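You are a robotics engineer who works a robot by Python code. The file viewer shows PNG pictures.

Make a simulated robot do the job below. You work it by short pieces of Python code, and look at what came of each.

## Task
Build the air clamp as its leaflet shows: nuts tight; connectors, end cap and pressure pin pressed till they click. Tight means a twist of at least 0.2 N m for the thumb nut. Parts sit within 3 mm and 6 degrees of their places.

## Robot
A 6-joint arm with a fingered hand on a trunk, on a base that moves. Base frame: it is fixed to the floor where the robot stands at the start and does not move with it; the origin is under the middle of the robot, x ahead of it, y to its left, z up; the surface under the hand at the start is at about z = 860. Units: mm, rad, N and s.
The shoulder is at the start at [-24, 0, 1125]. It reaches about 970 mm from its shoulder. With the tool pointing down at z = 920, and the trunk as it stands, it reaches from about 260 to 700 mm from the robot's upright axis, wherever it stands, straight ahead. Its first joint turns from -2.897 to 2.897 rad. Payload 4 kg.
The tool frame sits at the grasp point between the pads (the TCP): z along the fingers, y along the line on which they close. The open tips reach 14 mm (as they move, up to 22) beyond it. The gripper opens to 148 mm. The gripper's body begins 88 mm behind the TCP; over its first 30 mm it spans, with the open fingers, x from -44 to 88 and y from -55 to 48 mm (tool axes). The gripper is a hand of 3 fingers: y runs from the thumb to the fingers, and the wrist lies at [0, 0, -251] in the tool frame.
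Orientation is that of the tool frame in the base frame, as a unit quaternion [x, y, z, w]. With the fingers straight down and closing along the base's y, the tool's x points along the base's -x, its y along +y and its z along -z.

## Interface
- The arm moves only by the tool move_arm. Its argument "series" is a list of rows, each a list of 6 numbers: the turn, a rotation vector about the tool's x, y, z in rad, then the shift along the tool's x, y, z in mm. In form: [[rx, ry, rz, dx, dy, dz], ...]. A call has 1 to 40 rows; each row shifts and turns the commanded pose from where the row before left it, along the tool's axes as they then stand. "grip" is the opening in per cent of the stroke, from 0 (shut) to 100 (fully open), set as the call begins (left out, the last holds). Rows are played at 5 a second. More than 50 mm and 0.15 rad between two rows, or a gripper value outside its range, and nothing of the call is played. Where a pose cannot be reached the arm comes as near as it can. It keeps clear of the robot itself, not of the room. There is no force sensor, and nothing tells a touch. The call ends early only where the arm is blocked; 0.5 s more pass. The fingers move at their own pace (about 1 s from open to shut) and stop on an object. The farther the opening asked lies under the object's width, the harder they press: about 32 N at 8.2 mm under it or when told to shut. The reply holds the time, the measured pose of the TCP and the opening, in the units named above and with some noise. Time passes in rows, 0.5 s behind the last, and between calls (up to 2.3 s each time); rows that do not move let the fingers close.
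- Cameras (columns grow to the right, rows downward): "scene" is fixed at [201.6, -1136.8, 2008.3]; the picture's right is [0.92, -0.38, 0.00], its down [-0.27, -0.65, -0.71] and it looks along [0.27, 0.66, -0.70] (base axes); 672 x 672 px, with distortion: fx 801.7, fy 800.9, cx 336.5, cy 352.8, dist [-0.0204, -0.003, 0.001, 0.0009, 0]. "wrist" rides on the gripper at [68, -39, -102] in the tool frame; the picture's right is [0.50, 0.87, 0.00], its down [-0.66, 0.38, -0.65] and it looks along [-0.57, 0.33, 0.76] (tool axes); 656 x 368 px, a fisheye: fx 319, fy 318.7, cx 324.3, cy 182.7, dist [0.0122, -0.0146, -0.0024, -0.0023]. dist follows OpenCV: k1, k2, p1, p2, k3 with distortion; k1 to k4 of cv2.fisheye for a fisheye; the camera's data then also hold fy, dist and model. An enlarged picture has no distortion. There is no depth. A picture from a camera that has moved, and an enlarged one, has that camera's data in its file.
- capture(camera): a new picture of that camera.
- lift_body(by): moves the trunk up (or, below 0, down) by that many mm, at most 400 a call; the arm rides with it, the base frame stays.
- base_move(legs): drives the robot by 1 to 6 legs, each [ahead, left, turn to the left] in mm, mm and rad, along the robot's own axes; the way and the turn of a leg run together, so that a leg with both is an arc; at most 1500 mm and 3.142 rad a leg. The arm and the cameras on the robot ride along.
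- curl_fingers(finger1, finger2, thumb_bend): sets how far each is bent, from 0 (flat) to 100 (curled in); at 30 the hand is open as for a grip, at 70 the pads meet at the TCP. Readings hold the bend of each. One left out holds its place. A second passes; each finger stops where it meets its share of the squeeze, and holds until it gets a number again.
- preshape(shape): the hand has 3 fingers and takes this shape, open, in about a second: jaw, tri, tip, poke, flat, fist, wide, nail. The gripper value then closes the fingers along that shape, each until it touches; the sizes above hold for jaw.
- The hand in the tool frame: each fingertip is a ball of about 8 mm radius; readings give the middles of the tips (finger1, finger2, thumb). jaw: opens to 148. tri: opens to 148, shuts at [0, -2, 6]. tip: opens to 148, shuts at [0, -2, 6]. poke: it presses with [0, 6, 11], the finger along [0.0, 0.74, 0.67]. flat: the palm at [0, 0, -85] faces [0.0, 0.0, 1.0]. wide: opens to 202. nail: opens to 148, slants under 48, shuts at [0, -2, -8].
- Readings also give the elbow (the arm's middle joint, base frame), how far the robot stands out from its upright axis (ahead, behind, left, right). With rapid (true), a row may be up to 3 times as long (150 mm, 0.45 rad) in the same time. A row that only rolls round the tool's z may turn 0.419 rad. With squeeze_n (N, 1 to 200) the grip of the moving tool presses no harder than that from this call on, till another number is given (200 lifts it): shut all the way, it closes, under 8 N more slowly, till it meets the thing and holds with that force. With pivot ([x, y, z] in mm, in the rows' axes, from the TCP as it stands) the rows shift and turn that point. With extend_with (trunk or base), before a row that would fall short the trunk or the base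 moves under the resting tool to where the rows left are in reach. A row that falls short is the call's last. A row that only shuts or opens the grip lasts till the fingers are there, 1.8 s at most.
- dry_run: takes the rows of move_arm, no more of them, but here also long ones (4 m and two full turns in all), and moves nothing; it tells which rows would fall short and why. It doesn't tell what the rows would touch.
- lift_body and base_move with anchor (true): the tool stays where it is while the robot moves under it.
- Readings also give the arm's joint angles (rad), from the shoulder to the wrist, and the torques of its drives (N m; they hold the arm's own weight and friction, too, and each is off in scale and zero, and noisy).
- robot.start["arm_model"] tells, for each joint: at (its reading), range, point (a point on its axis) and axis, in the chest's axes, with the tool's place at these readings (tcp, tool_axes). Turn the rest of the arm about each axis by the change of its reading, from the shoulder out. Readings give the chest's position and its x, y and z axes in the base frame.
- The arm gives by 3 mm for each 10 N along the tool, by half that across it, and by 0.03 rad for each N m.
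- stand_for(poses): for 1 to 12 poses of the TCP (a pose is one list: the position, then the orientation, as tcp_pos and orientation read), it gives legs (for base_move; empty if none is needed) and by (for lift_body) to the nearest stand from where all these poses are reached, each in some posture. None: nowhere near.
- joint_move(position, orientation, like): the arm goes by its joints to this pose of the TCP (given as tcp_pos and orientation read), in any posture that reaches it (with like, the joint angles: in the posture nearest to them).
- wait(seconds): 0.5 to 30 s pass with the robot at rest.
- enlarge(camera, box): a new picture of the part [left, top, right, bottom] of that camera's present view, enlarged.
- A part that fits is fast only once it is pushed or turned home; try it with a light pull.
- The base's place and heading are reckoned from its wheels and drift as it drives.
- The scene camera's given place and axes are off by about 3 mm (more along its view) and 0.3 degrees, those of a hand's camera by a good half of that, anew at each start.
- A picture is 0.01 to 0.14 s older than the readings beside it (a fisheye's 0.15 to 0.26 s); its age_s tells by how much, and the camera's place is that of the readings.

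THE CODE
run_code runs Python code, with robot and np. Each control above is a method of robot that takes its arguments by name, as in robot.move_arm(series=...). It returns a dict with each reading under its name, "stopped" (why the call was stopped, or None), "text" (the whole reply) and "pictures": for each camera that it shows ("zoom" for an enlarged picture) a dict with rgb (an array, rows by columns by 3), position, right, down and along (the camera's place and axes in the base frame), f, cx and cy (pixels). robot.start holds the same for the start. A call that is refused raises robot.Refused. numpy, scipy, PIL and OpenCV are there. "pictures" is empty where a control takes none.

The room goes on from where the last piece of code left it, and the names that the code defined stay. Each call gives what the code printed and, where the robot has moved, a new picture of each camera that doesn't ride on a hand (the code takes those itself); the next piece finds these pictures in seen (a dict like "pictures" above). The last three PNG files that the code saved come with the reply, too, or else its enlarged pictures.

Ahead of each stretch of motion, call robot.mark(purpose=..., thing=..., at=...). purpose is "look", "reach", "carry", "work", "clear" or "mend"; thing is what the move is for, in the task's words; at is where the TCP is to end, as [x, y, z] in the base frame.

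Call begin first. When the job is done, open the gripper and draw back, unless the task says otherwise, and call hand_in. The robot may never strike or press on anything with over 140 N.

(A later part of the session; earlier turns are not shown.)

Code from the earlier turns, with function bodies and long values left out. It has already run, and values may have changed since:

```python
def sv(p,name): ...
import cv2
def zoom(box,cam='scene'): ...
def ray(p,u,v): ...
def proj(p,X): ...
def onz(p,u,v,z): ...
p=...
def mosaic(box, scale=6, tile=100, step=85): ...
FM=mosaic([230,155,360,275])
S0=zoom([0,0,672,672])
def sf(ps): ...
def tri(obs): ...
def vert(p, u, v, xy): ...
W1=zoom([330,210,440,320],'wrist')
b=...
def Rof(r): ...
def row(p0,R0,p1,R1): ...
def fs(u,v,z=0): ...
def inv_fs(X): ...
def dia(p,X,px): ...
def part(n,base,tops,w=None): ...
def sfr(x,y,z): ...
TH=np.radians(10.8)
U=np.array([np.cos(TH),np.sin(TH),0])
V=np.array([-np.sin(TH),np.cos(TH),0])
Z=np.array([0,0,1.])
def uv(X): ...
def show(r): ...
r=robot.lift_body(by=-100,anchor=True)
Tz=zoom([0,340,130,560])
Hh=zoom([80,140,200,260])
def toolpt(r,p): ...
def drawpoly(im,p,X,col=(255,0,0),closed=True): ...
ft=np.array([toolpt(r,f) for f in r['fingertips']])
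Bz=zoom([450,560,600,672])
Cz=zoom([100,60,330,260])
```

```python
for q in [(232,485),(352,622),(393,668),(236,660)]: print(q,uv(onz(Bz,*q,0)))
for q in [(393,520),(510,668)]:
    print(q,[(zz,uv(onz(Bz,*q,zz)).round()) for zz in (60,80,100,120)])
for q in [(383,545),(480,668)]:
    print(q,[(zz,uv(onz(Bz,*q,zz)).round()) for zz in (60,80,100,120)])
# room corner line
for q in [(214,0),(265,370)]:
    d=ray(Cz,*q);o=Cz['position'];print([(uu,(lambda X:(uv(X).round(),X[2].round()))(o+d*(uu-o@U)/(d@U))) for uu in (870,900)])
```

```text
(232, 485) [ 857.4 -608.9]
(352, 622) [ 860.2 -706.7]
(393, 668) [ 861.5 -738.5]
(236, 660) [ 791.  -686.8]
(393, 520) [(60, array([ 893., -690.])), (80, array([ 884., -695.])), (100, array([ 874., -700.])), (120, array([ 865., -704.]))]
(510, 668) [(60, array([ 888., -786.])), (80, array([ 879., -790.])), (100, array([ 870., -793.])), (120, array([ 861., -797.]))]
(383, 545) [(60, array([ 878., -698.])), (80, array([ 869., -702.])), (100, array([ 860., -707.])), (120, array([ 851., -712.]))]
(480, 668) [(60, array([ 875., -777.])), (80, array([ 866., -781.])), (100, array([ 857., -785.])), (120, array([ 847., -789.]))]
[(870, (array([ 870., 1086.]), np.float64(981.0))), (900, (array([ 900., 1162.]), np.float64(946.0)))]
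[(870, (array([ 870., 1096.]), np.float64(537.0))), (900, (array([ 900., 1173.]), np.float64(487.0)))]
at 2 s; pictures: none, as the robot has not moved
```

```python
lib=r'''
import numpy as np, cv2
from PIL import Image
from scipy.spatial.transform import Rotation as Rot, Slerp
from scipy.optimize import least_squares
AM=robot.start['arm_model']
JAT=np.array(AM['at']);JR=np.array(AM['range']);JP=np.array(AM['point']);JA=np.array(AM['axis'])
ACT=[0,1,3,4,5,6]
def chestT(r): return np.array(r['chest position']),np.array(r['chest axes']).T
def fk(q,ch):
    R=np.eye(3);t=np.zeros(3);pts=[]
    for i in range(7):
        pts.append(R@JP[i]+t)
        if i==2: continue
        Ri=Rot.from_rotvec(JA[i]/np.linalg.norm(JA[i])*(q[i]-JAT[i])).as_matrix()
        t=t+R@(JP[i]-Ri@JP[i]);R=R@Ri
    c,C=ch
    return c+C@(R@np.array(AM['tcp'])+t),C@R@np.array(AM['tool_axes']).T,np.array([c+C@p for p in pts])
def ik(p,R,q0,ch):
    def f(x):
        q=np.zeros(7);q[ACT]=x;a,B,_=fk(q,ch)
        return np.r_[a-p,200*Rot.from_matrix(B.T@R).as_rotvec()]
    s=least_squares(f,np.array(q0)[ACT],method='lm')
    q=np.zeros(7);q[ACT]=s.x
    return q,np.linalg.norm(s.fun)
def Rz(a): return Rot.from_rotvec([0,0,a]).as_matrix()
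def Rdown(camaz_deg,tilt_deg=0,tiltaz_deg=0):
    # tool pointing down, camera at given world azimuth; wrist leaning by tilt toward tiltaz
    R0=np.diag([-1.,1,-1]); c=R0@np.array([68,-39,0.]); a0=np.arctan2(c[1],c[0])
    R=Rz(np.radians(camaz_deg)-a0)@R0
    ta=np.radians(tiltaz_deg);ax=np.array([-np.sin(ta),np.cos(ta),0])
    return Rot.from_rotvec(ax*np.radians(tilt_deg)).as_matrix()@R
def camaz(R):
    c=R@np.array([68,-39,0.]);return np.degrees(np.arctan2(c[1],c[0]))
class S: pass
S.r=None
def upd(r): S.r=r; return r
def now():
    return upd(robot.capture(camera='wrist'))
def pose(r=None):
    r=r or S.r
    return np.array(r['tcp_pos'],float),Rot.from_quat(r['orientation']).as_matrix()
def plan(wps,start=None,step=45.,rstep=0.12,blend=40.,acc=18.,endstep=None):
    # wps: list of (p,R or None); returns poses along a rounded path with eased ends
    p,R=start or pose()
    P=[p];Rs=[R]
    for a,B in wps:
        P.append(np.asarray(a,float));Rs.append(Rs[-1] if B is None else B)
    P=np.array(P)
    ang=[np.linalg.norm(Rot.from_matrix(Rs[i].T@Rs[i+1]).as_rotvec()) for i in range(len(P)-1)]
    L=np.array([max(np.linalg.norm(P[i+1]-P[i]),ang[i]*step/rstep,1e-3) for i in range(len(P)-1)])
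    T=np.r_[0,np.cumsum(L)];sl=Slerp(T,Rot.from_matrix(Rs))
    def pos(s):
        for i in range(1,len(P)-1):
            b=min(blend,L[i-1]*.5,L[i]*.5)
            if abs(s-T[i])<b:
                t=(s-T[i]+b)/(2*b);A=P[i]+(P[i-1]-P[i])*b/L[i-1];C=P[i]+(P[i+1]-P[i])*b/L[i]
                return (1-t)**2*A+2*t*(1-t)*P[i]+t*t*C
        return np.array([np.interp(s,T,P[:,k]) for k in range(3)])
    n=1
    while True:
        v=np.array([min(step,acc*(k+1),(endstep or acc)+acc*(n-1-k)*(0.6 if endstep else 1)) for k in range(n)])
        if v.sum()>=T[-1]: break
        n+=1
    ss=np.minimum(np.cumsum(v)*T[-1]/v.sum(),T[-1])
    return [(p,R)]+[(pos(s),sl(s).as_matrix()) for s in ss]
def rows(ps):
    return [[float(x) for x in list(Rot.from_matrix(ps[i][1].T@ps[i+1][1]).as_rotvec())+list(ps[i][1].T@(ps[i+1][0]-ps[i][0]))] for i in range(len(ps)-1)]
def check(ps,verbose=True):
    q=np.array(S.r['joint angles']);ch=chestT(S.r);out=[];err=0
    for p,R in ps:
        q,e=ik(p,R,q,ch);out.append(q);err=max(err,e)
    out=np.array(out);m=np.minimum(out-JR[:,0],JR[:,1]-out)[:,ACT].min(0)
    if verbose: print('ik err %.1f'%err,'margins',np.round(m,2).tolist(),'end',np.round(out[-1],2).tolist(),'rows',len(ps)-1)
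    return out,err,m
def go(wps,grip=None,squeeze=None,dry=False,quiet=False,**kw):
    ps=plan(wps,**kw);rw=rows(ps)
    out,err,m=check(ps,verbose=dry)
    if dry: return ps,out
    if err>3 or m.min()<0.01: raise RuntimeError('path not clear %s %s'%(err,m))
    for i in range(0,len(rw),40):
        a=dict(series=rw[i:i+40])
        if grip is not None and i==0: a['grip']=float(grip)
        if squeeze is not None and i==0: a['squeeze_n']=float(squeeze)
        r=upd(robot.move_arm(**a))
        if r['stopped']: print('STOPPED',r['stopped']);break
    if not quiet:
        p,R=pose();print('at',p.round(1),'err',(p-ps[-1][0]).round(1),'rot err',np.round(Rot.from_matrix(R@ps[-1][1].T).as_rotvec()*1000).tolist(),'w',r['width'],'tq',r['joint torques'])
    return r
def rel(d,n=1,grip=None,squeeze=None,rot=None,quiet=False,pivot=None):
    # shift by world vector d (and turn by world rotvec rot) in n equal rows, from the commanded pose
    p,R=pose();rot=np.zeros(3) if rot is None else np.asarray(rot,float)
    ps=[(p+np.asarray(d,float)*k/n,Rot.from_rotvec(rot*k/n).as_matrix()@R) for k in range(n+1)]
    a=dict(series=rows(ps))
    if grip is not None: a['grip']=float(grip)
    if squeeze is not None: a['squeeze_n']=float(squeeze)
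    if pivot is not None: a['pivot']=[float(x) for x in pivot]
    r=upd(robot.move_arm(**a))
    if r['stopped']: print('STOPPED',r['stopped'])
    if not quiet: print('at',np.array(r['tcp_pos']),'moved',(np.array(r['tcp_pos'])-p).round(1),'w',r['width'],'tq',r['joint torques'])
    return r
def gp(w): return 100.*w/147.8
def mark(purpose,thing,at): robot.mark(purpose=purpose,thing=thing,at=[float(round(x,1)) for x in at])
def drive(x,y,h,**kw):
    bx,by,bh=S.r['robot x, y, heading'];d=h-bh
    l=Rz(-(bh+d/2))[:2,:2]@np.array([x-bx,y-by])/np.sinc(d/2/np.pi)
    r=upd(robot.base_move(legs=[[float(l[0]),float(l[1]),float(d)]],**kw))
    print('base',r['robot x, y, heading'],'tcp',r['tcp_pos'],'stop',r['stopped'])
    return r
def T(u,v,z): return u*U+v*V+z*Z
'''
open('lib.py','w').write(lib);exec(lib)
rs=[now() for i in range(5)]
for r in rs: print(r['time'],r['tcp_pos'],r['orientation'],r['joint angles'],r['joint torques'])
p,R,pts=fk(np.array(r['joint angles']),chestT(r));print(p,R.round(3).tolist())
mark('reach','first connector',[453,-294,1000])
b=T(220,10,0);r=drive(b[0],b[1],TH);print(r['text'])
```

```text
Traceback (most recent call last):
  File "code19", line 115, in <module>
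    for r in rs: print(r['time'],r['tcp_pos'],r['orientation'],r['joint angles'],r['joint torques'])
                       ~^^^^^^^^
KeyError: 'time'
at 2 s; pictures: none, as the robot has not moved
```

```python
def now(): return upd(robot.wait(seconds=0.5))
print([ (np.round(x['pictures']['wrist']['position'],2).tolist()) for x in rs])
r=now();print(r['tcp_pos'],r['orientation'],r['joint angles'])
p,R,pts=fk(np.array(r['joint angles']),chestT(r));print(p,R.round(3).tolist())
mark('reach','first connector',[453,-294,1000])
b=T(220,10,0);r=drive(b[0],b[1],TH);print(r['text'])
```

```text
[[270.9, 23.3, 1290.8], [270.9, 23.3, 1290.8], [270.9, 23.3, 1290.8], [270.9, 23.3, 1290.8], [270.9, 23.3, 1290.8]]
[339.8, 62.6, 1187.8] [0.0, 1.0, 0.0, 0.0] [-0.211, -0.187, 0.0, 1.573, -0.04, 1.571, -1.363]
[ 339.5   63.  1187.5] [[-1.0, 0.0, 0.001], [0.0, 1.0, -0.001], [-0.001, -0.001, -1.0]]
base [220.5, 50.2, 0.179] tcp [541.6, 170.1, 1187.1] stop None
time: 4.5
tcp_pos: [541.6, 170.1, 1187.1]
orientation: [-0.09, 0.996, 0.0, 0.0]
width: 147.6
shape: jaw
bend: [30.0, 30.0, 30.0]
fingertips: [[70.9, 40.7, 5.7], [-71.2, 40.2, 6.7], [-0.2, -81.9, 5.9]]
joint angles: [-0.213, -0.187, 0.0, 1.571, -0.04, 1.573, -1.361]
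joint torques: [-0.17, -10.12, 1.08, -7.16, -0.1, 0.0, -0.08]
elbow: [223.9, 42.2, 1402.7]
trunk travel left (down, up): [-176.0, 141.0]
robot x, y, heading: [220.5, 50.2, 0.179]
stands out: [423.0, 312.0, 358.0, 260.0]
chest position: [153.3, 34.4, 1031.9]
chest axes: [[0.9661, 0.1772, -0.1876], [-0.1804, 0.9836, -0.0001], [0.1845, 0.0339, 0.9822]]
at 4 s; pictures: scene
```

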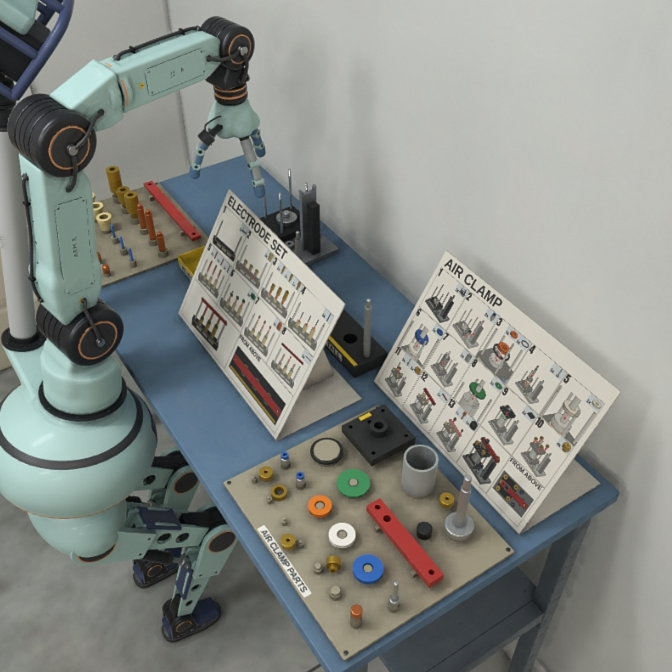

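```python
lib2=r'''
def wraw():
    return robot.capture(camera='wrist')['pictures']['wrist']
def fproj(w,X):
    d=np.atleast_2d(np.asarray(X,float))-w['position']
    x,y,z=d@w['right'],d@w['down'],d@w['along'];rr=np.hypot(x,y);th=np.arctan2(rr,z);k=w['dist']
    td=th*(1+k[0]*th**2+k[1]*th**4+k[2]*th**6+k[3]*th**8)
    return np.stack([w['cx']+w['f']*td*x/rr,w['cy']+w['fy']*td*y/rr],-1)
def wz(X,half=None,mm=None,w=None):
    # enlarged wrist picture round a world point
    w=w or wraw();c=fproj(w,X)[0]
    if half is None: half=319*mm/np.linalg.norm(np.asarray(X)-w['position'])
    half=int(min(max(half,30),183))
    x0=int(np.clip(c[0]-half,0,656-2*half));y0=int(np.clip(c[1]-half,0,368-2*half))
    return zoom([x0,y0,x0+2*half,y0+2*half],'wrist')
def sz(X,half=56):
    c=proj(S0,X);x0=int(np.clip(c[0]-half,0,672-2*half));y0=int(np.clip(c[1]-half,0,672-2*half))
    return zoom([x0,y0,x0+2*half,y0+2*half])
def side(ims,name):
    ims=[i['rgb'] if isinstance(i,dict) else i for i in ims]
    h=max(i.shape[0] for i in ims)
    Image.fromarray(np.hstack([np.pad(i,((0,h-i.shape[0]),(0,4),(0,0))) for i in ims])).save(name)
'''
open('lib2.py','w').write(lib2);exec(lib2)
w=wraw();FV1=wz([715,345,940],mm=125,w=w)
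side([w,FV1],'a.png');print(FV1['f'])
```

```text
1191.8
at 4 s; pictures: a.png
```

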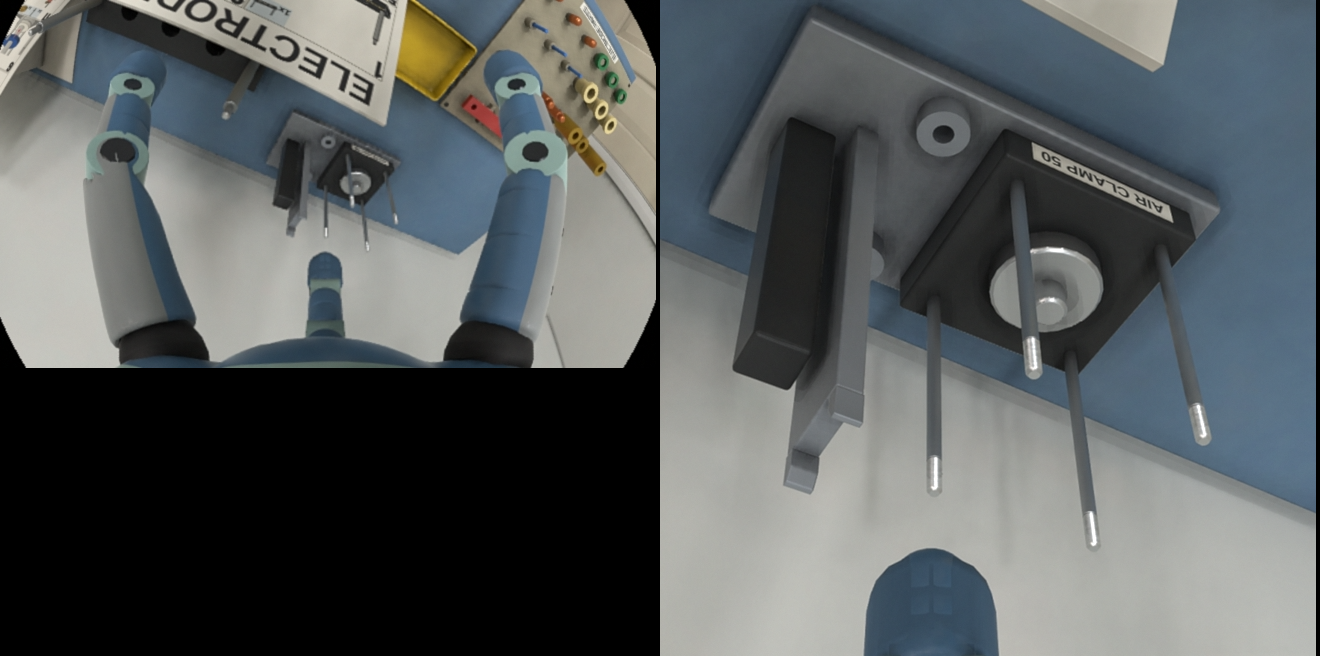

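```python
VIEWS={}
VIEWS['f1']=FV1
Rg=Rdown(185)
wp=[(T(470,-150,1185),Rdown(200)),([450,-300,1010],Rg)]
ps,qs=go(wp,dry=True,blend=90)
print([ (uv(p).round().tolist(),round(p[2])) for p,_ in ps])
mark('reach','first connector',[450,-300,1010])
r=go(wp,grip=gp(36),blend=90);print(r['fingertips'],r['bend'],r['chest position'])
```

```text
ik err 0.0 margins [1.68, 1.13, 0.67, 2.67, 0.44, 0.78] end [1.19, 0.11, 0.0, 1.86, 0.2, 1.11, -2.23] rows 14
[([564.0, 66.0], 1187), ([557.0, 50.0], 1187), ([543.0, 18.0], 1187), ([526.0, -21.0], 1186), ([509.0, -61.0], 1186), ([492.0, -100.0], 1183), ([476.0, -138.0], 1175), ([462.0, -173.0], 1161), ([449.0, -208.0], 1141), ([437.0, -241.0], 1116), ([425.0, -274.0], 1091), ([412.0, -307.0], 1065), ([400.0, -339.0], 1040), ([391.0, -366.0], 1020), ([386.0, -379.0], 1010)]
at [ 498.2  -43.2 1174.2] err [ 48.2 256.8 164.2] rot err [-0.0, -2.0, 279.0] w 44.7 tq [-0.37, -6.21, 0.82, -7.42, -0.18, -0.27, -0.07]
[[23.2, 13.3, 6.8], [-24.7, 14.2, 6.0], [0.5, -35.1, 6.0]] [59.0, 59.0, 56.0] [153.3, 34.4, 1031.9]
at 6 s; pictures: scene
```

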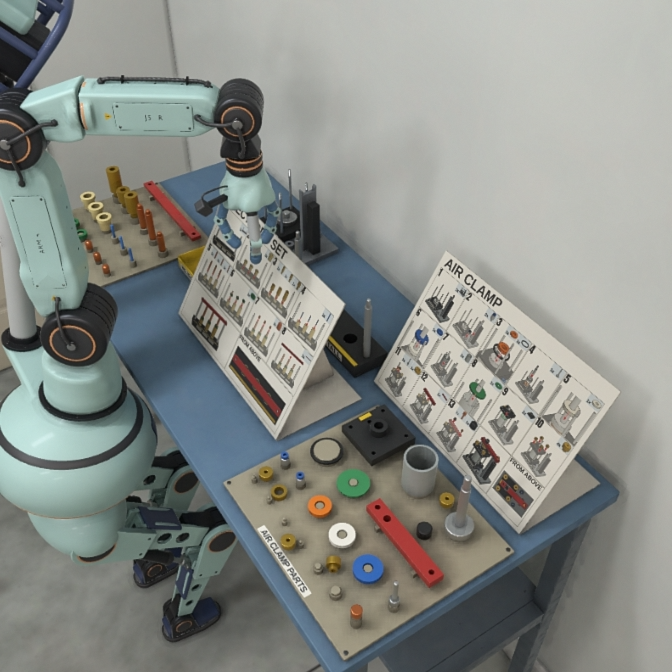

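```python
print(r['text'])
ps=plan([([450,-300,1010],Rg)]);print(robot.dry_run(series=rows(ps))['text'])
```

```text
time: 6.3
tcp_pos: [498.2, -43.2, 1174.2]
orientation: [0.077, 0.997, 0.0, 0.001]
width: 44.7
shape: jaw
bend: [59.0, 59.0, 56.0]
fingertips: [[23.2, 13.3, 6.8], [-24.7, 14.2, 6.0], [0.5, -35.1, 6.0]]
joint angles: [0.571, -0.325, 0.0, 1.772, 0.101, 1.534, -1.801]
joint torques: [-0.37, -6.21, 0.82, -7.42, -0.18, -0.27, -0.07]
elbow: [172.9, 81.6, 1401.3]
out of reach, approached as far as the arm can: row 7 (row 7: the arm would meet the robot's body; short by 43.0 mm and 0.052 rad)
joints allow a turn about the tool's z of: [4.712, -1.222]
trunk travel left (down, up): [-176.0, 141.0]
robot x, y, heading: [221.0, 50.4, 0.179]
stands out: [324.0, 313.0, 358.0, 260.0]
chest position: [153.3, 34.4, 1031.9]
chest axes: [[0.9662, 0.1774, -0.1871], [-0.1806, 0.9836, 0.0], [0.184, 0.0338, 0.9823]]
would fall short: row 1, 2, 3, 4, 5, 6, 7, 8, 9 (row 1: the arm would meet the robot's body; short by 16.0 mm and 0.017 rad; another posture of the arm reaches the last pose; with extend_with the robot looks for a place from which the rows are in reach)
fingertips at the last pose, as now bent (base frame): [[431.0, -279.0, 1006.0], [472.0, -299.0, 1006.0], [433.0, -329.0, 1006.0]]
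at 6 s; pictures: scene
```

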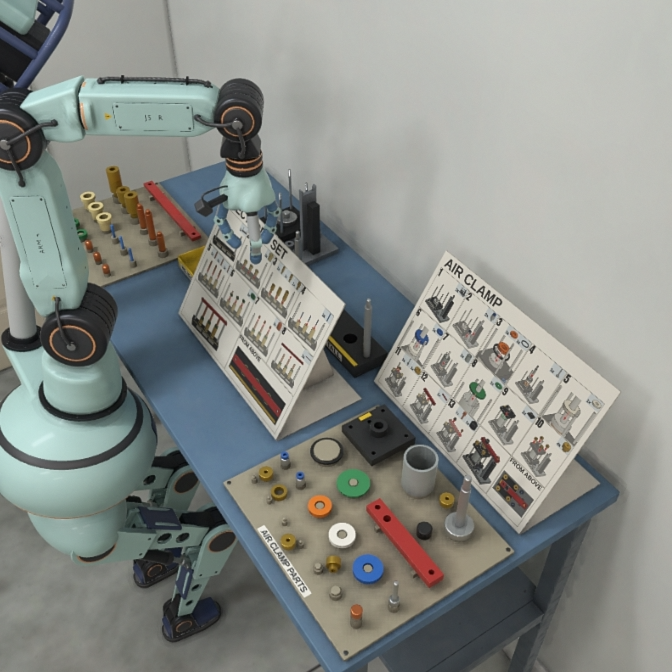

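```python
lib3=r'''
def drychk(ps):
    rw=rows(ps)
    if len(rw)>40:
        idx=np.unique(np.linspace(0,len(ps)-1,41).round().astype(int));rw=rows([ps[i] for i in idx])
    t=robot.dry_run(series=rw)['text']
    return t.startswith('every row'),t.split('\n')[0]
def go(wps,grip=None,squeeze=None,dry=False,quiet=False,**kw):
    ps=plan(wps,**kw);rw=rows(ps)
    out,err,m=check(ps,verbose=dry)
    ok,t=drychk(ps)
    if dry:
        print(t);return ps,out
    if not ok: raise RuntimeError(t)
    if err>4 or m.min()<0.0: raise RuntimeError('path not clear %s %s'%(err,m))
    for i in range(0,len(rw),40):
        a=dict(series=rw[i:i+40])
        if grip is not None and i==0: a['grip']=float(grip)
        if squeeze is not None and i==0: a['squeeze_n']=float(squeeze)
        r=upd(robot.move_arm(**a))
        if r['stopped'] or 'out of reach' in r['text']: print('STOPPED',r['text']);break
    S.goal=ps[-1]
    if not quiet:
        p,R=pose();print('at',p.round(1),'err',(p-ps[-1][0]).round(1),'rot err',np.round(Rot.from_matrix(R@ps[-1][1].T).as_rotvec()*1000).tolist(),'w',r['width'],'tq',r['joint torques'])
    return r
'''
open('lib3.py','w').write(lib3);exec(lib3)
r=now();print(r['fingertips'],r['bend'],r['width'],r['tcp_pos'])
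wp=[(T(495,-290,1150),Rdown(190)),([450,-300,1010],Rg)]
ps,qs=go(wp,dry=True,blend=70)
print([ (uv(p).round().tolist(),round(p[2])) for p,_ in ps])
```

```text
[[15.3, 8.1, 3.1], [-15.3, 8.4, 3.0], [-0.6, -23.5, 4.7]] [67.0, 67.0, 59.0] 36.4 [498.4, -43.1, 1174.1]
ik err 0.0 margins [1.68, 1.14, 0.71, 2.67, 0.48, 0.78] end [1.19, 0.11, 0.0, 1.86, 0.2, 1.11, -2.22] rows 10
would fall short: row 1, 2, 3, 4, 5, 6, 7, 8, 9, 10 (row 1: the arm would meet the robot's body; short by 16.0 mm and 0.017 rad; another posture of the arm reaches the last pose; with extend_with the robot looks for a place from which the rows are in reach)
[([481.0, -136.0], 1174), ([483.0, -152.0], 1171), ([486.0, -186.0], 1166), ([489.0, -227.0], 1160), ([488.0, -264.0], 1149), ([478.0, -295.0], 1131), ([460.0, -318.0], 1105), ([437.0, -337.0], 1076), ([414.0, -356.0], 1046), ([395.0, -371.0], 1022), ([386.0, -379.0], 1010)]
at 7 s; pictures: scene
```

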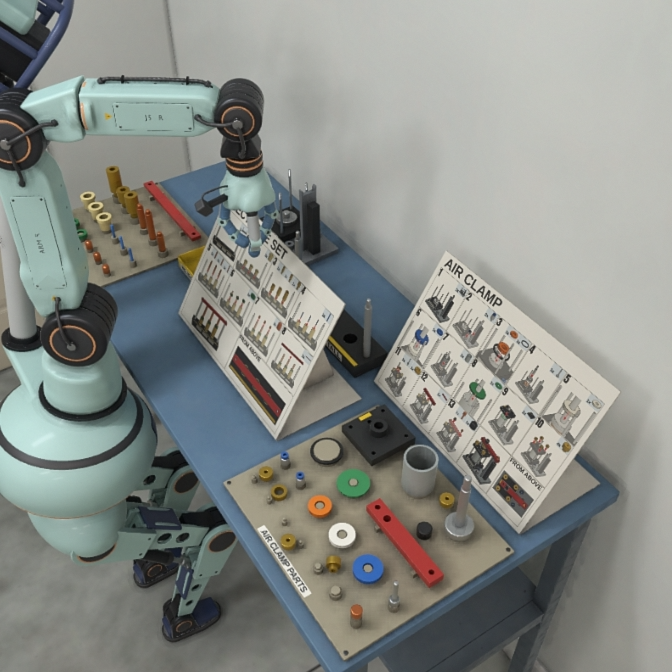

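```python
Hc=sz(pose()[0]+[0,0,45],50);w=wraw();side([Hc,w],'a.png')
for du in (20,40,60):
    wp=[(T(481+du,-170,1172),Rdown(200)),(T(495+du,-320,1155),Rdown(190)),([450,-300,1010],Rg)]
    ps,qs=go(wp,dry=True,blend=70)
    print(np.round(qs[:,:2].T,2).tolist())
```

```text
ik err 0.0 margins [1.68, 1.14, 0.71, 2.67, 0.48, 0.78] end [1.19, 0.11, 0.0, 1.86, 0.2, 1.11, -2.22] rows 11
would fall short: row 1, 2, 3, 4, 5, 6, 7, 8, 9, 10, 11 (row 1: the arm would meet the robot's body; short by 14.0 mm and 0.0 rad; another posture of the arm reaches the last pose; with extend_with the robot looks for a place from which the rows are in reach)
[[0.57, 0.6, 0.66, 0.75, 0.82, 0.89, 0.94, 1.0, 1.06, 1.12, 1.16, 1.19], [-0.32, -0.28, -0.21, -0.13, -0.05, 0.02, 0.05, 0.06, 0.06, 0.08, 0.1, 0.11]]
ik err 0.0 margins [1.68, 1.14, 0.71, 2.67, 0.48, 0.78] end [1.19, 0.11, 0.0, 1.86, 0.2, 1.11, -2.22] rows 11
every row is in reach
[[0.57, 0.58, 0.61, 0.7, 0.78, 0.85, 0.91, 0.97, 1.04, 1.11, 1.16, 1.19], [-0.32, -0.27, -0.19, -0.1, -0.01, 0.05, 0.08, 0.08, 0.07, 0.08, 0.1, 0.11]]
ik err 0.0 margins [1.68, 1.14, 0.71, 2.67, 0.47, 0.78] end [1.19, 0.11, 0.0, 1.86, 0.2, 1.11, -2.22] rows 12
every row is in reach
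[[0.57, 0.57, 0.57, 0.62, 0.71, 0.78, 0.84, 0.9, 0.97, 1.04, 1.1, 1.16, 1.19], [-0.32, -0.28, -0.18, -0.09, -0.01, 0.06, 0.1, 0.11, 0.09, 0.08, 0.09, 0.1, 0.11]]
at 7 s; pictures: scene, a.png
```

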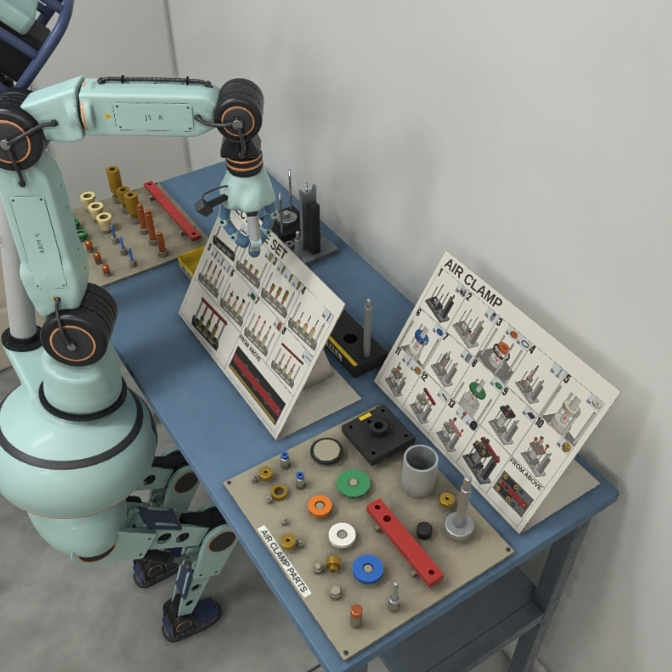

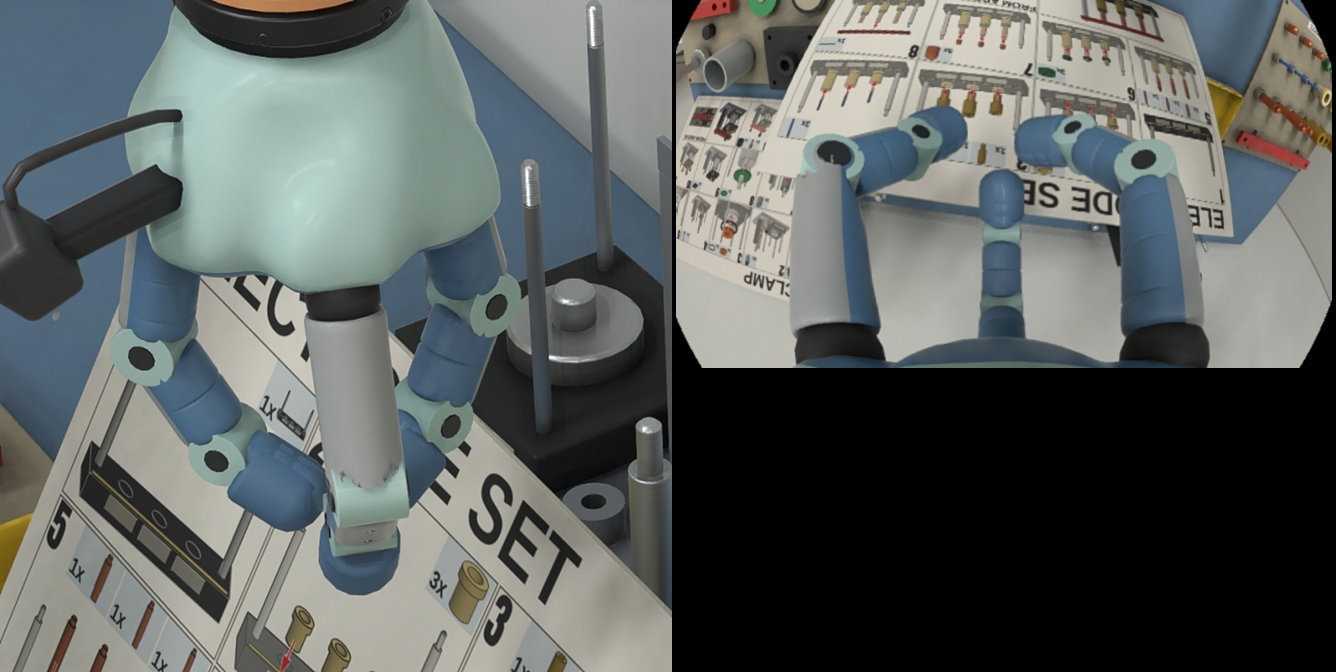

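```python
du=40
wp=[(T(481+du,-170,1172),Rdown(200)),(T(495+du,-320,1155),Rdown(190)),([450,-300,1010],Rg)]
mark('reach','first connector',[450,-300,1010])
r=go(wp,grip=gp(48),blend=70);print(r['fingertips'],r['bend'],r['chest position'])
```

```text
at [ 446.  -300.3 1012. ] err [-4.  -0.3  2. ] rot err [2.0, -0.0, 0.0] w 47.1 tq [1.06, -12.88, 0.97, -7.11, -0.2, -0.12, -0.07]
[[28.5, 15.6, 6.3], [-27.8, 16.5, 6.4], [0.6, -31.6, 6.5]] [57.0, 57.0, 57.0] [153.3, 34.4, 1031.9]
at 10 s; pictures: scene
```

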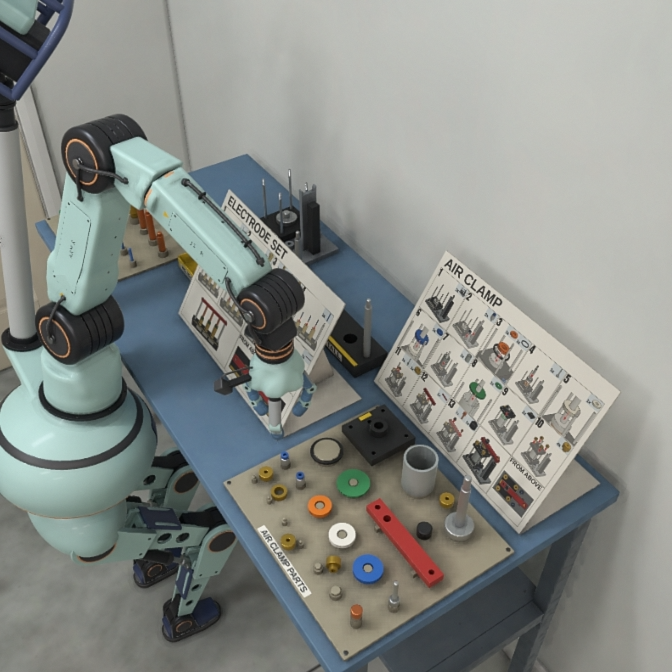

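```python
r=now();print(r['fingertips'],r['bend'],r['width'],r['tcp_pos'])
w=wraw();B1=wz([470,-345,880],mm=130,w=w);side([w,B1],'a.png')
```

```text
[[28.5, 15.6, 6.3], [-27.8, 16.5, 6.4], [0.6, -31.6, 6.5]] [57.0, 57.0, 57.0] 47.1 [446.2, -300.3, 1012.1]
at 10 s; pictures: scene, a.png
```

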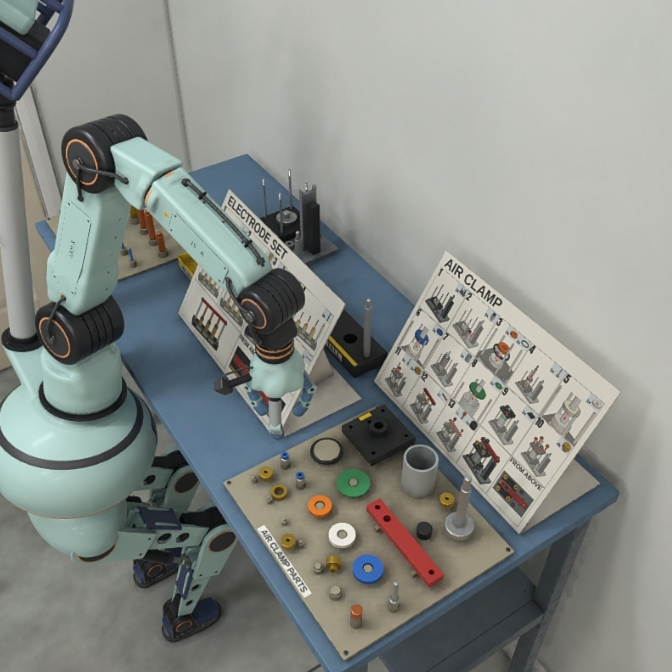

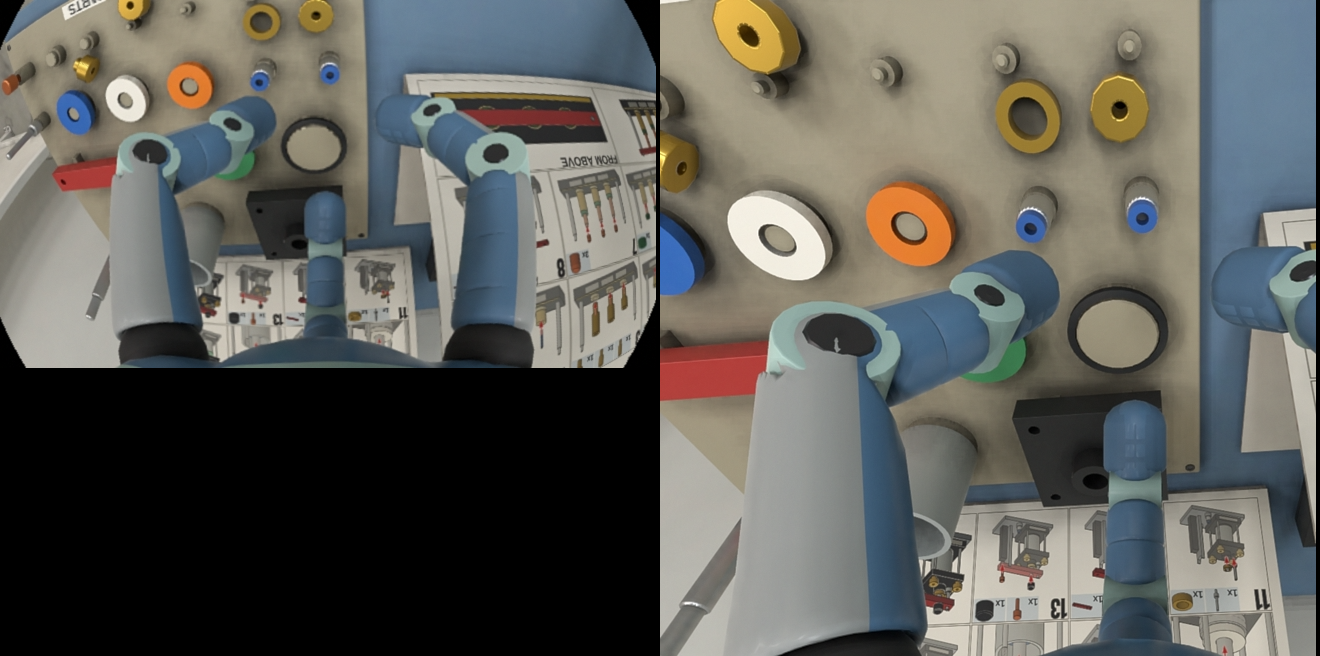

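```python
lib4=r'''
from scipy.ndimage import map_coordinates, gaussian_filter, gaussian_filter1d
CAL=np.zeros(6)   # wrist camera correction in its own axes: mm, mrad
def camof(p,cal=None):
    Rc=np.stack([p['right'],p['down'],p['along']],1);u_,s_,vt=np.linalg.svd(Rc);Rc=u_@vt
    o=np.array(p['position'],float)
    if o[2]<1900:
        c=CAL if cal is None else cal
        o=o+Rc@c[:3];Rc=Rc@Rot.from_rotvec(c[3:]/1000).as_matrix()
    return o,Rc
def calv(p,cal=None):
    o,Rc=camof(p,cal);q=dict(p);q.update(position=o,right=Rc[:,0],down=Rc[:,1],along=Rc[:,2]);return q
def pj(p,cam,X):
    d=(X-cam[0])@cam[1];return np.stack([p['cx']+p['f']*d[...,0]/d[...,2],p['cy']+p['f']*d[...,1]/d[...,2]],-1)
def basis(a):
    a=np.asarray(a,float);a=a/np.linalg.norm(a);h=np.array([1.,0,0]) if abs(a[0])<.9 else np.array([0,1.,0])
    e1=h-a*(h@a);e1/=np.linalg.norm(e1);return a,e1,np.cross(a,e1)
def circ(c,r,side='all',a=(0,0,1),n=48,lim=0.0): return dict(t='c',c=np.asarray(c,float),r=r,side=side,a=a,n=n,lim=lim)
def cyl(c,r,s0,s1,a=(0,0,1),n=10): return dict(t='y',c=np.asarray(c,float),r=r,s0=s0,s1=s1,a=a,n=n)
def line(A,B,n=14): return dict(t='l',A=np.asarray(A,float),B=np.asarray(B,float),n=n)
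def samp(pr,o):
    if pr['t']=='l':
        t=np.linspace(.06,.94,pr['n'])[:,None];d=pr['B']-pr['A'];return pr['A']+t*d,np.tile(d/np.linalg.norm(d),(pr['n'],1))
    a,e1,e2=basis(pr['a']);v=o-pr['c'];ph=np.arctan2(v@e2,v@e1);dist=np.hypot(v@e1,v@e2)
    al=np.arccos(np.clip(pr['r']/max(dist,1e-6),-1,1))
    if pr['t']=='c':
        if pr['side']=='all': an=ph+np.linspace(0,2*np.pi,pr['n'],endpoint=False)
        elif pr['side']=='near': an=ph+np.linspace(-1,1,pr['n']//2)*max(al-pr['lim']-.1,.05)
        else: an=ph+np.pi+np.linspace(-1,1,pr['n']//2)*(np.pi-al-pr['lim']-.1)
        cs,sn=np.cos(an)[:,None],np.sin(an)[:,None]
        return pr['c']+pr['r']*(cs*e1+sn*e2),-sn*e1+cs*e2
    s=np.linspace(pr['s0'],pr['s1'],pr['n'])[:,None]
    X=np.vstack([pr['c']+pr['r']*(np.cos(ph+k*al)*e1+np.sin(ph+k*al)*e2)+s*a for k in (1,-1)])
    return X,np.tile(a,(len(X),1))
def prims_for(model,x,p):
    return [q for q in model(x) if q.get('ok',lambda p:True)(p)]
def pts(prs,p,cam):
    XT=[samp(q,cam[0]) for q in prs];X=np.vstack([a for a,b in XT]);Tn=np.vstack([b for a,b in XT])
    return X,Tn
def fimg(p):
    if '_f' not in p: p['_f']=gaussian_filter(np.sqrt(p['rgb'].astype(np.float32)+4)*16,(.8,.8,0))
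    return p['_f']
def edges(p,cam,X,Tn,rng_mm,thr=1.2):
    q=pj(p,cam,X);t=pj(p,cam,X+Tn*.1)-q;t/=np.linalg.norm(t,axis=1)[:,None]+1e-12;n=np.stack([-t[:,1],t[:,0]],1)
    dep=(X-cam[0])@cam[1][:,2];sc=p['f']/np.maximum(dep,5)
    R=max(2.5,rng_mm*np.median(sc));s=np.arange(-R-2,R+2.01,.5);im=fimg(p);H_,W_=im.shape[:2]
    prof=0
    for k in (-2,0,2):
        P=q[:,None]+s[None,:,None]*n[:,None]+k*t[:,None]
        prof=prof+np.stack([map_coordinates(im[...,c],[P[...,1],P[...,0]],order=1,mode='nearest') for c in range(3)],-1)/3
    g=np.linalg.norm(gaussian_filter1d(prof,1.5,axis=1,order=1)*2,axis=-1)/np.sqrt(3)
    pk=np.zeros_like(g,bool);pk[:,1:-1]=(g[:,1:-1]>=g[:,:-2])&(g[:,1:-1]>g[:,2:])
    sco=np.where(pk&(np.abs(s)<=R),np.sqrt(g)*np.exp(-.5*(s/(R*.9))**2)*(g>thr),0);i=np.clip(sco.argmax(1),1,len(s)-2);ar=np.arange(len(q))
    a,b,c=g[ar,i-1],g[ar,i],g[ar,i+1];off=s[i]+.5*np.clip(.5*(a-c)/np.minimum(a-2*b+c,-1e-6),-1,1)
    ok=(sco[ar,i]>0)&(dep>10)&(q[:,0]>4)&(q[:,0]<W_-5)&(q[:,1]>4)&(q[:,1]<H_-5)
    if 'mask' in p:
        ok&=~p['mask'][np.clip(q[:,1].astype(int),0,H_-1),np.clip(q[:,0].astype(int),0,W_-1)]
    return q+off[:,None]*n,n,ok,sc
def fit(views,model,x0,free=None,rngs=(2.5,1.5,.8,.5),prior=None,thr=1.2,draw=None,verbose=True):
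    x=np.array(x0,float);free=list(range(len(x))) if free is None else list(free)
    cams=[camof(p) for p in views]
    for rg in rngs:
        E=[]
        for p,cam in zip(views,cams):
            X,Tn=pts(prims_for(model,x,p),p,cam);E.append(edges(p,cam,X,Tn,rg,thr))
        def f(y):
            z=x.copy();z[free]=y;o=[]
            for p,cam,(e,n,ok,sc) in zip(views,cams,E):
                X,_=pts(prims_for(model,z,p),p,cam);o.append((((pj(p,cam,X)-e)*n).sum(1)/sc)[ok])
            if prior is not None: o.append(np.asarray(prior(z),float))
            return np.concatenate(o)
        s=least_squares(f,x[free],loss='cauchy',f_scale=max(rg*.2,.08));x[free]=s.x
    res=s.fun
    try: sd=np.sqrt(np.diag(np.linalg.inv(s.jac.T@s.jac)))*max(np.median(np.abs(res))*1.5,.02)
    except Exception: sd=np.zeros(len(free))
    if verbose: print('fit',np.round(x,2).tolist(),'sd',np.round(sd,2).tolist(),'n',len(res),'/',sum(len(e[2]) for e in E),'inl',int((np.abs(res)<.2).sum()),'med %.3f'%np.median(np.abs(res)))
    S.E=E
    if draw: side([over(p,model,x) for p in views],draw)
    return x
def over(p,model,x,im=None,col=(255,0,255)):
    im=p['rgb'].copy() if im is None else im;cam=camof(p)
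    X,_=pts(prims_for(model,x,p),p,cam)
    for q in pj(p,cam,X):
        if np.abs(q).max()<5000: cv2.circle(im,(int(round(q[0]*16)),int(round(q[1]*16))),20,col,-1,cv2.LINE_AA,4)
    return im
'''
open('lib4.py','w').write(lib4);exec(lib4)
w=wraw()
GUESS=dict(conn1=[453.6,-294.6,890],conn2=[463,-345.6,890],orange=[474.8,-407.3,878],white=[486,-474,878],blue=[500,-546,878],oring=[529,-301,876],bush=[421,-348,870],nutA=[413,-308,878],nutB=[401,-451,878],nutD=[454,-514,873],ppin=[450,-617,895])
VB1={k:wz(v,mm=38,w=w) for k,v in GUESS.items()}
side([VB1['conn1'],VB1['nutD'],VB1['oring']],'a.png')
print([VB1[k]['f'] for k in ('conn1','nutD','oring')])
```

```text
[1799.4, 1176.6, 2418.9]
at 10 s; pictures: a.png
```

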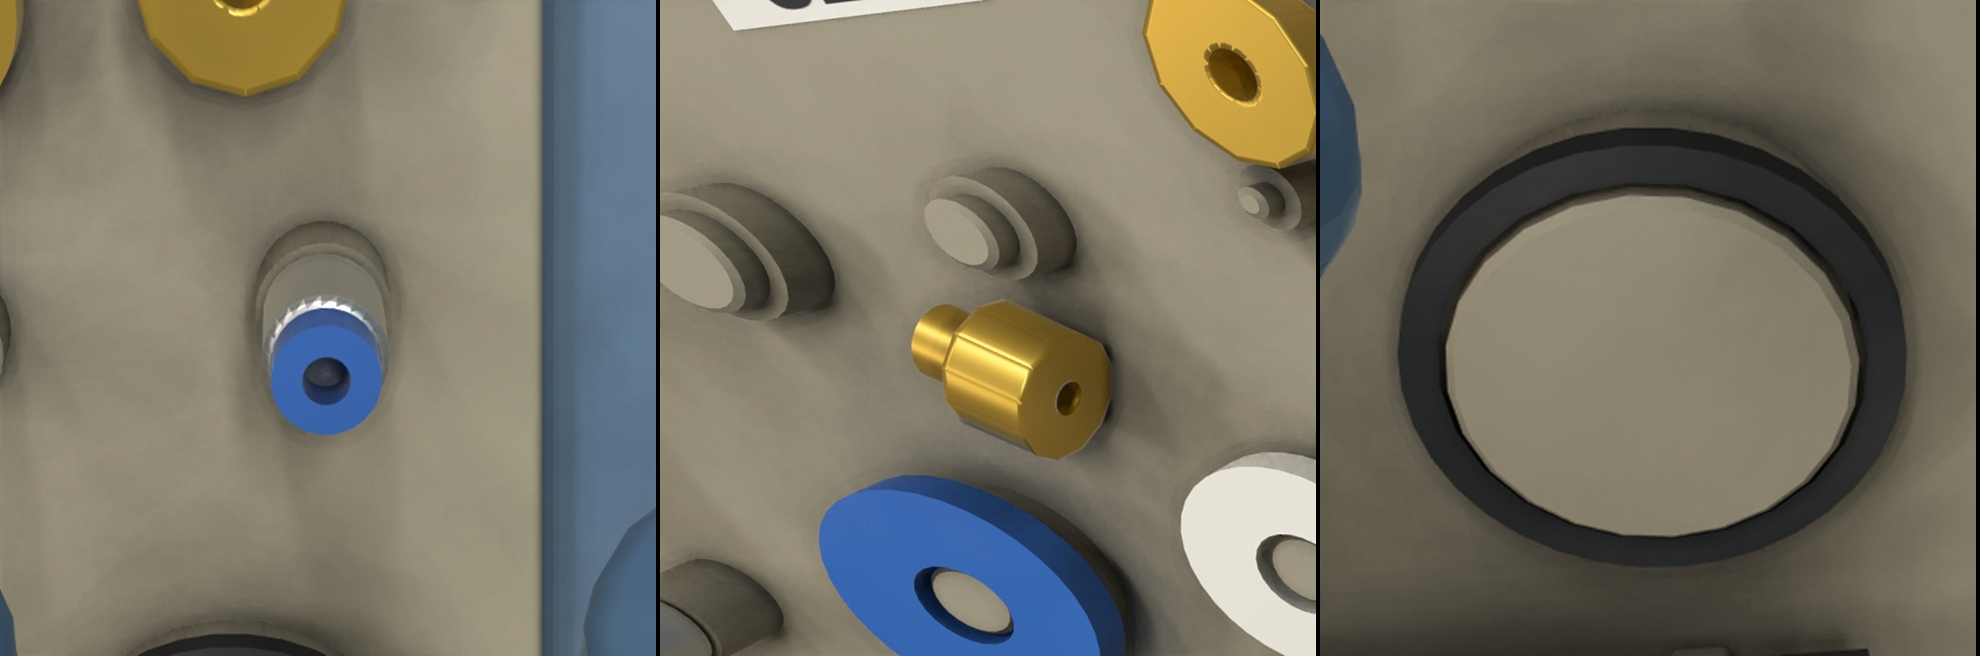

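```python
X=onz(VB1['conn1'],326,380,892);print(X)
def m_conn(x):
    c=x[:3];return [circ(c,x[3],'far'),circ(c,x[4]),circ(c-[0,0,x[5]],x[3],'near')]
xc=fit([VB1['conn1']],m_conn,[*X,6.8,3,6.5],free=[0,1,3,4,5])
Rg=Rdown(195)
mark('reach','first connector',[xc[0],xc[1],930])
r=go([([xc[0],xc[1],930],Rg)],endstep=10)
```

```text
[ 455.8 -294.4  892. ]
fit [455.9, -294.43, 892.0, 6.93, 3.0, 6.02] sd [0.0, 0.0, 0.0, 0.0, 0.03] n 96 / 96 inl 96 med 0.010
at [ 453.8 -295.3  928.9] err [-2.1 -0.9 -1.1] rot err [-2.0, 0.0, 2.0] w 47.1 tq [1.86, -13.95, 1.21, -6.32, 0.0, -0.24, -0.04]
at 12 s; pictures: scene
```

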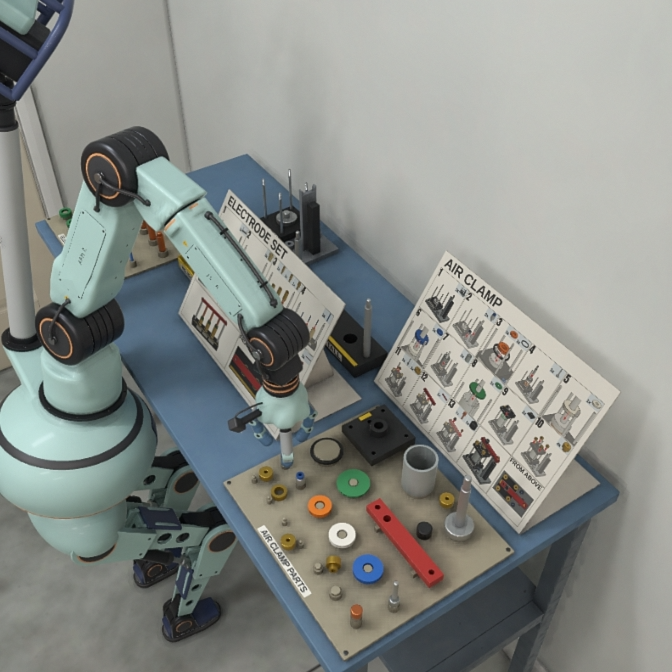

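```python
r=now();print(r['tcp_pos'],r['fingertips'])
w=wraw();VB2={k:wz(GUESS[k],mm=30,w=w) for k in ('conn1','conn2','oring','orange')}
xc=fit([VB1['conn1'],VB2['conn1']],m_conn,xc,rngs=(3,2,1,.5),draw='e.png')
side([w],'a.png')
```

```text
[453.8, -295.6, 928.9] [[28.5, 15.6, 6.3], [-27.8, 16.5, 6.4], [0.6, -31.6, 6.5]]
fit [453.02, -294.94, 899.45, 6.68, 2.91, 5.81] sd [0.07, 0.03, 0.16, 0.03, 0.02, 0.13] n 192 / 192 inl 189 med 0.067
at 12 s; pictures: scene, e.png, a.png
```

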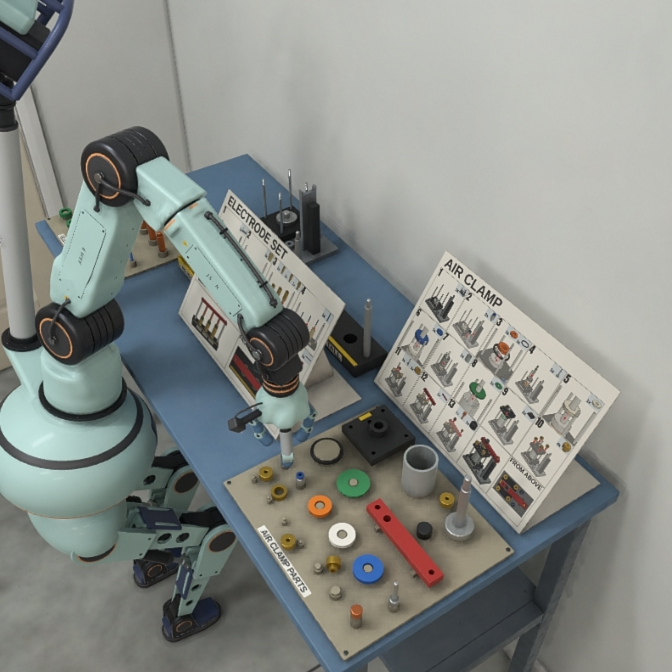

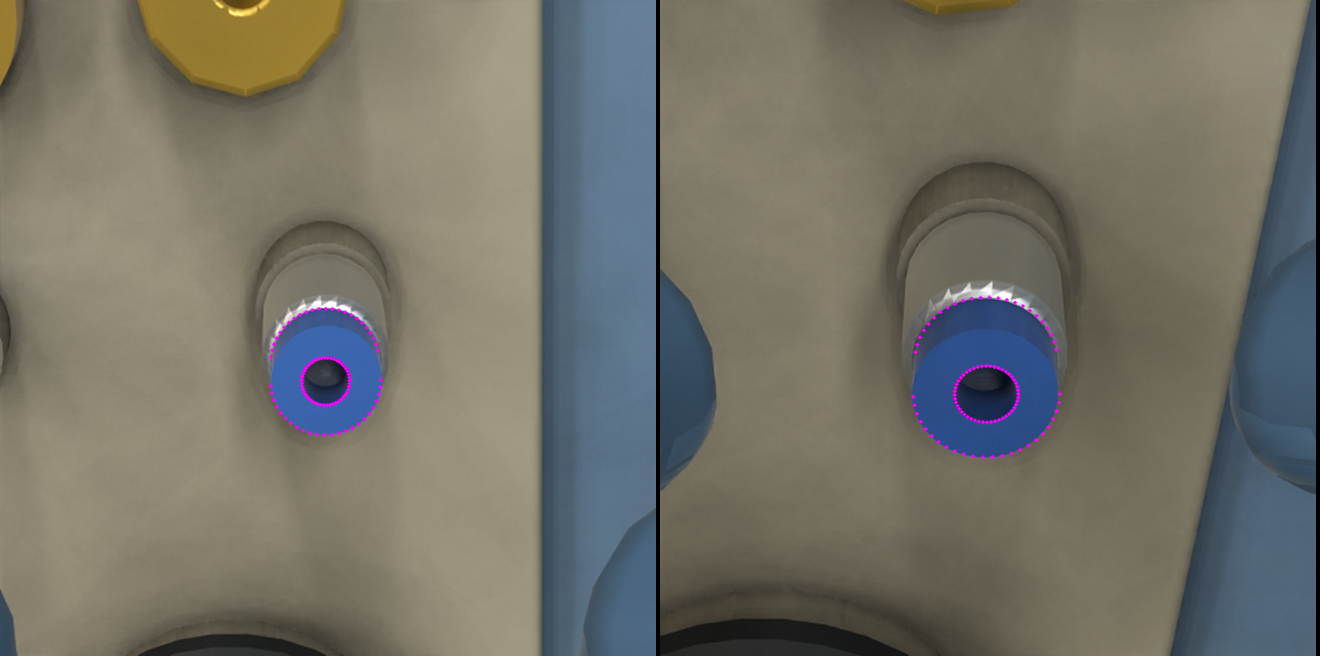

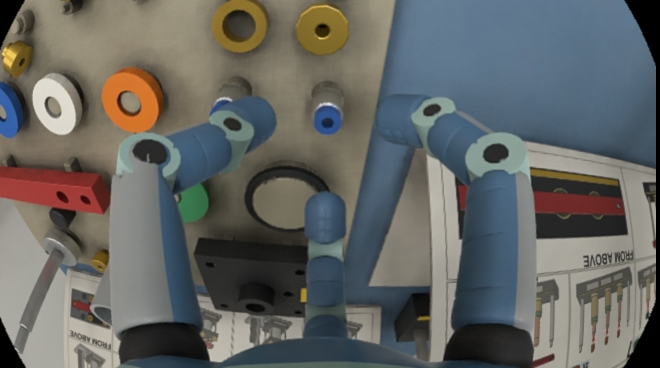

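```python
np.set_printoptions(precision=2)
L=[]
for i in range(6):
    r=now();w=wraw();L.append(np.r_[r['tcp_pos'],w['position'],w['along']*1000,w['right']*1000])
L=np.array(L);print(L.mean(0),L.std(0))
for k in ('white','blue','bush','nutA'): VB2[k]=wz(GUESS[k],mm=34,w=w)
def m_ring(x):
    c=x[:3];return [circ(c,x[3],'far'),circ(c,x[4],'near'),circ(c-[0,0,x[5]],x[3],'near')]
from scipy import ndimage as ndi
def blob(p,test,near=None):
    a=p['rgb'].astype(float);m=ndi.binary_fill_holes(ndi.binary_opening(test(a[...,0],a[...,1],a[...,2]),iterations=2));lab,n=ndi.label(m)
    cs=np.array(ndi.center_of_mass(m,lab,range(1,n+1)))[:,::-1];ar=ndi.sum(m,lab,range(1,n+1))
    near=np.array([328,328]) if near is None else near
    i=np.argmin(np.linalg.norm(cs-near,axis=1)+1e4*(ar<800));return cs[i]
TS=dict(orange=lambda r,g,b:(r>1.5*g)&(r>2.5*b),white=lambda r,g,b:(b>190),blue=lambda r,g,b:(b>2.2*r)&(b>1.6*g),bush=lambda r,g,b:(r>2*b))
INIT={}
for k,r0,r1,h in (('orange',20,8.5,8),('white',22,8.5,7),('blue',24.3,8.5,7),('bush',14,8.6,10)):
    o=[]
    for Vv in (VB1,VB2):
        p=Vv[k];c=blob(p,TS[k],proj(p,GUESS[k]));zz=GUESS[k][2]+2;X=onz(p,*c,zz-h/2)
        o.append(fit([p],m_ring,[X[0],X[1],zz,r0,r1,h],free=[0,1,3,4,5],rngs=(3,2,1,.5)))
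    INIT[k]=o
side([over(VB1['orange'],m_ring,INIT['orange'][0]),over(VB2['white'],m_ring,INIT['white'][1]),over(VB2['bush'],m_ring,INIT['bush'][1])],'a.png')
```

```text
[ 453.8  -295.6   928.9   379.6  -316.6  1031.6   630.6   170.8  -757.1  -262.2   965.     -0.72] [0.   0.   0.   0.   0.   0.   0.   0.   0.   0.   0.   0.04]
fit [476.1, -409.15, 880.0, 20.25, 8.75, 8.11] sd [0.01, 0.01, 0.01, 0.01, 0.04] n 72 / 72 inl 72 med 0.018
fit [476.96, -409.64, 880.0, 20.36, 8.79, 8.18] sd [0.01, 0.01, 0.01, 0.01, 0.03] n 72 / 72 inl 72 med 0.017
fit [488.46, -476.96, 880.0, 22.27, 8.73, 8.16] sd [0.01, 0.01, 0.01, 0.01, 0.03] n 72 / 72 inl 72 med 0.021
fit [489.33, -477.91, 880.0, 22.41, 8.76, -0.01] sd [0.01, 0.01, 0.01, 0.01, 0.02] n 72 / 72 inl 72 med 0.017
fit [501.83, -550.68, 880.0, 24.54, 8.69, 8.08] sd [0.01, 0.02, 0.01, 0.01, 0.04] n 72 / 72 inl 72 med 0.027
fit [502.79, -552.12, 880.0, 24.66, 8.75, 8.17] sd [0.01, 0.02, 0.01, 0.01, 0.02] n 59 / 72 inl 59 med 0.023
fit [423.23, -349.09, 872.0, 14.14, 8.73, 10.4] sd [0.01, 0.01, 0.01, 0.01, 0.09] n 72 / 72 inl 69 med 0.016
fit [423.87, -349.17, 872.0, 14.2, 8.79, 10.53] sd [0.01, 0.01, 0.01, 0.01, 0.1] n 72 / 72 inl 69 med 0.020
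at 15 s; pictures: scene, a.png
```

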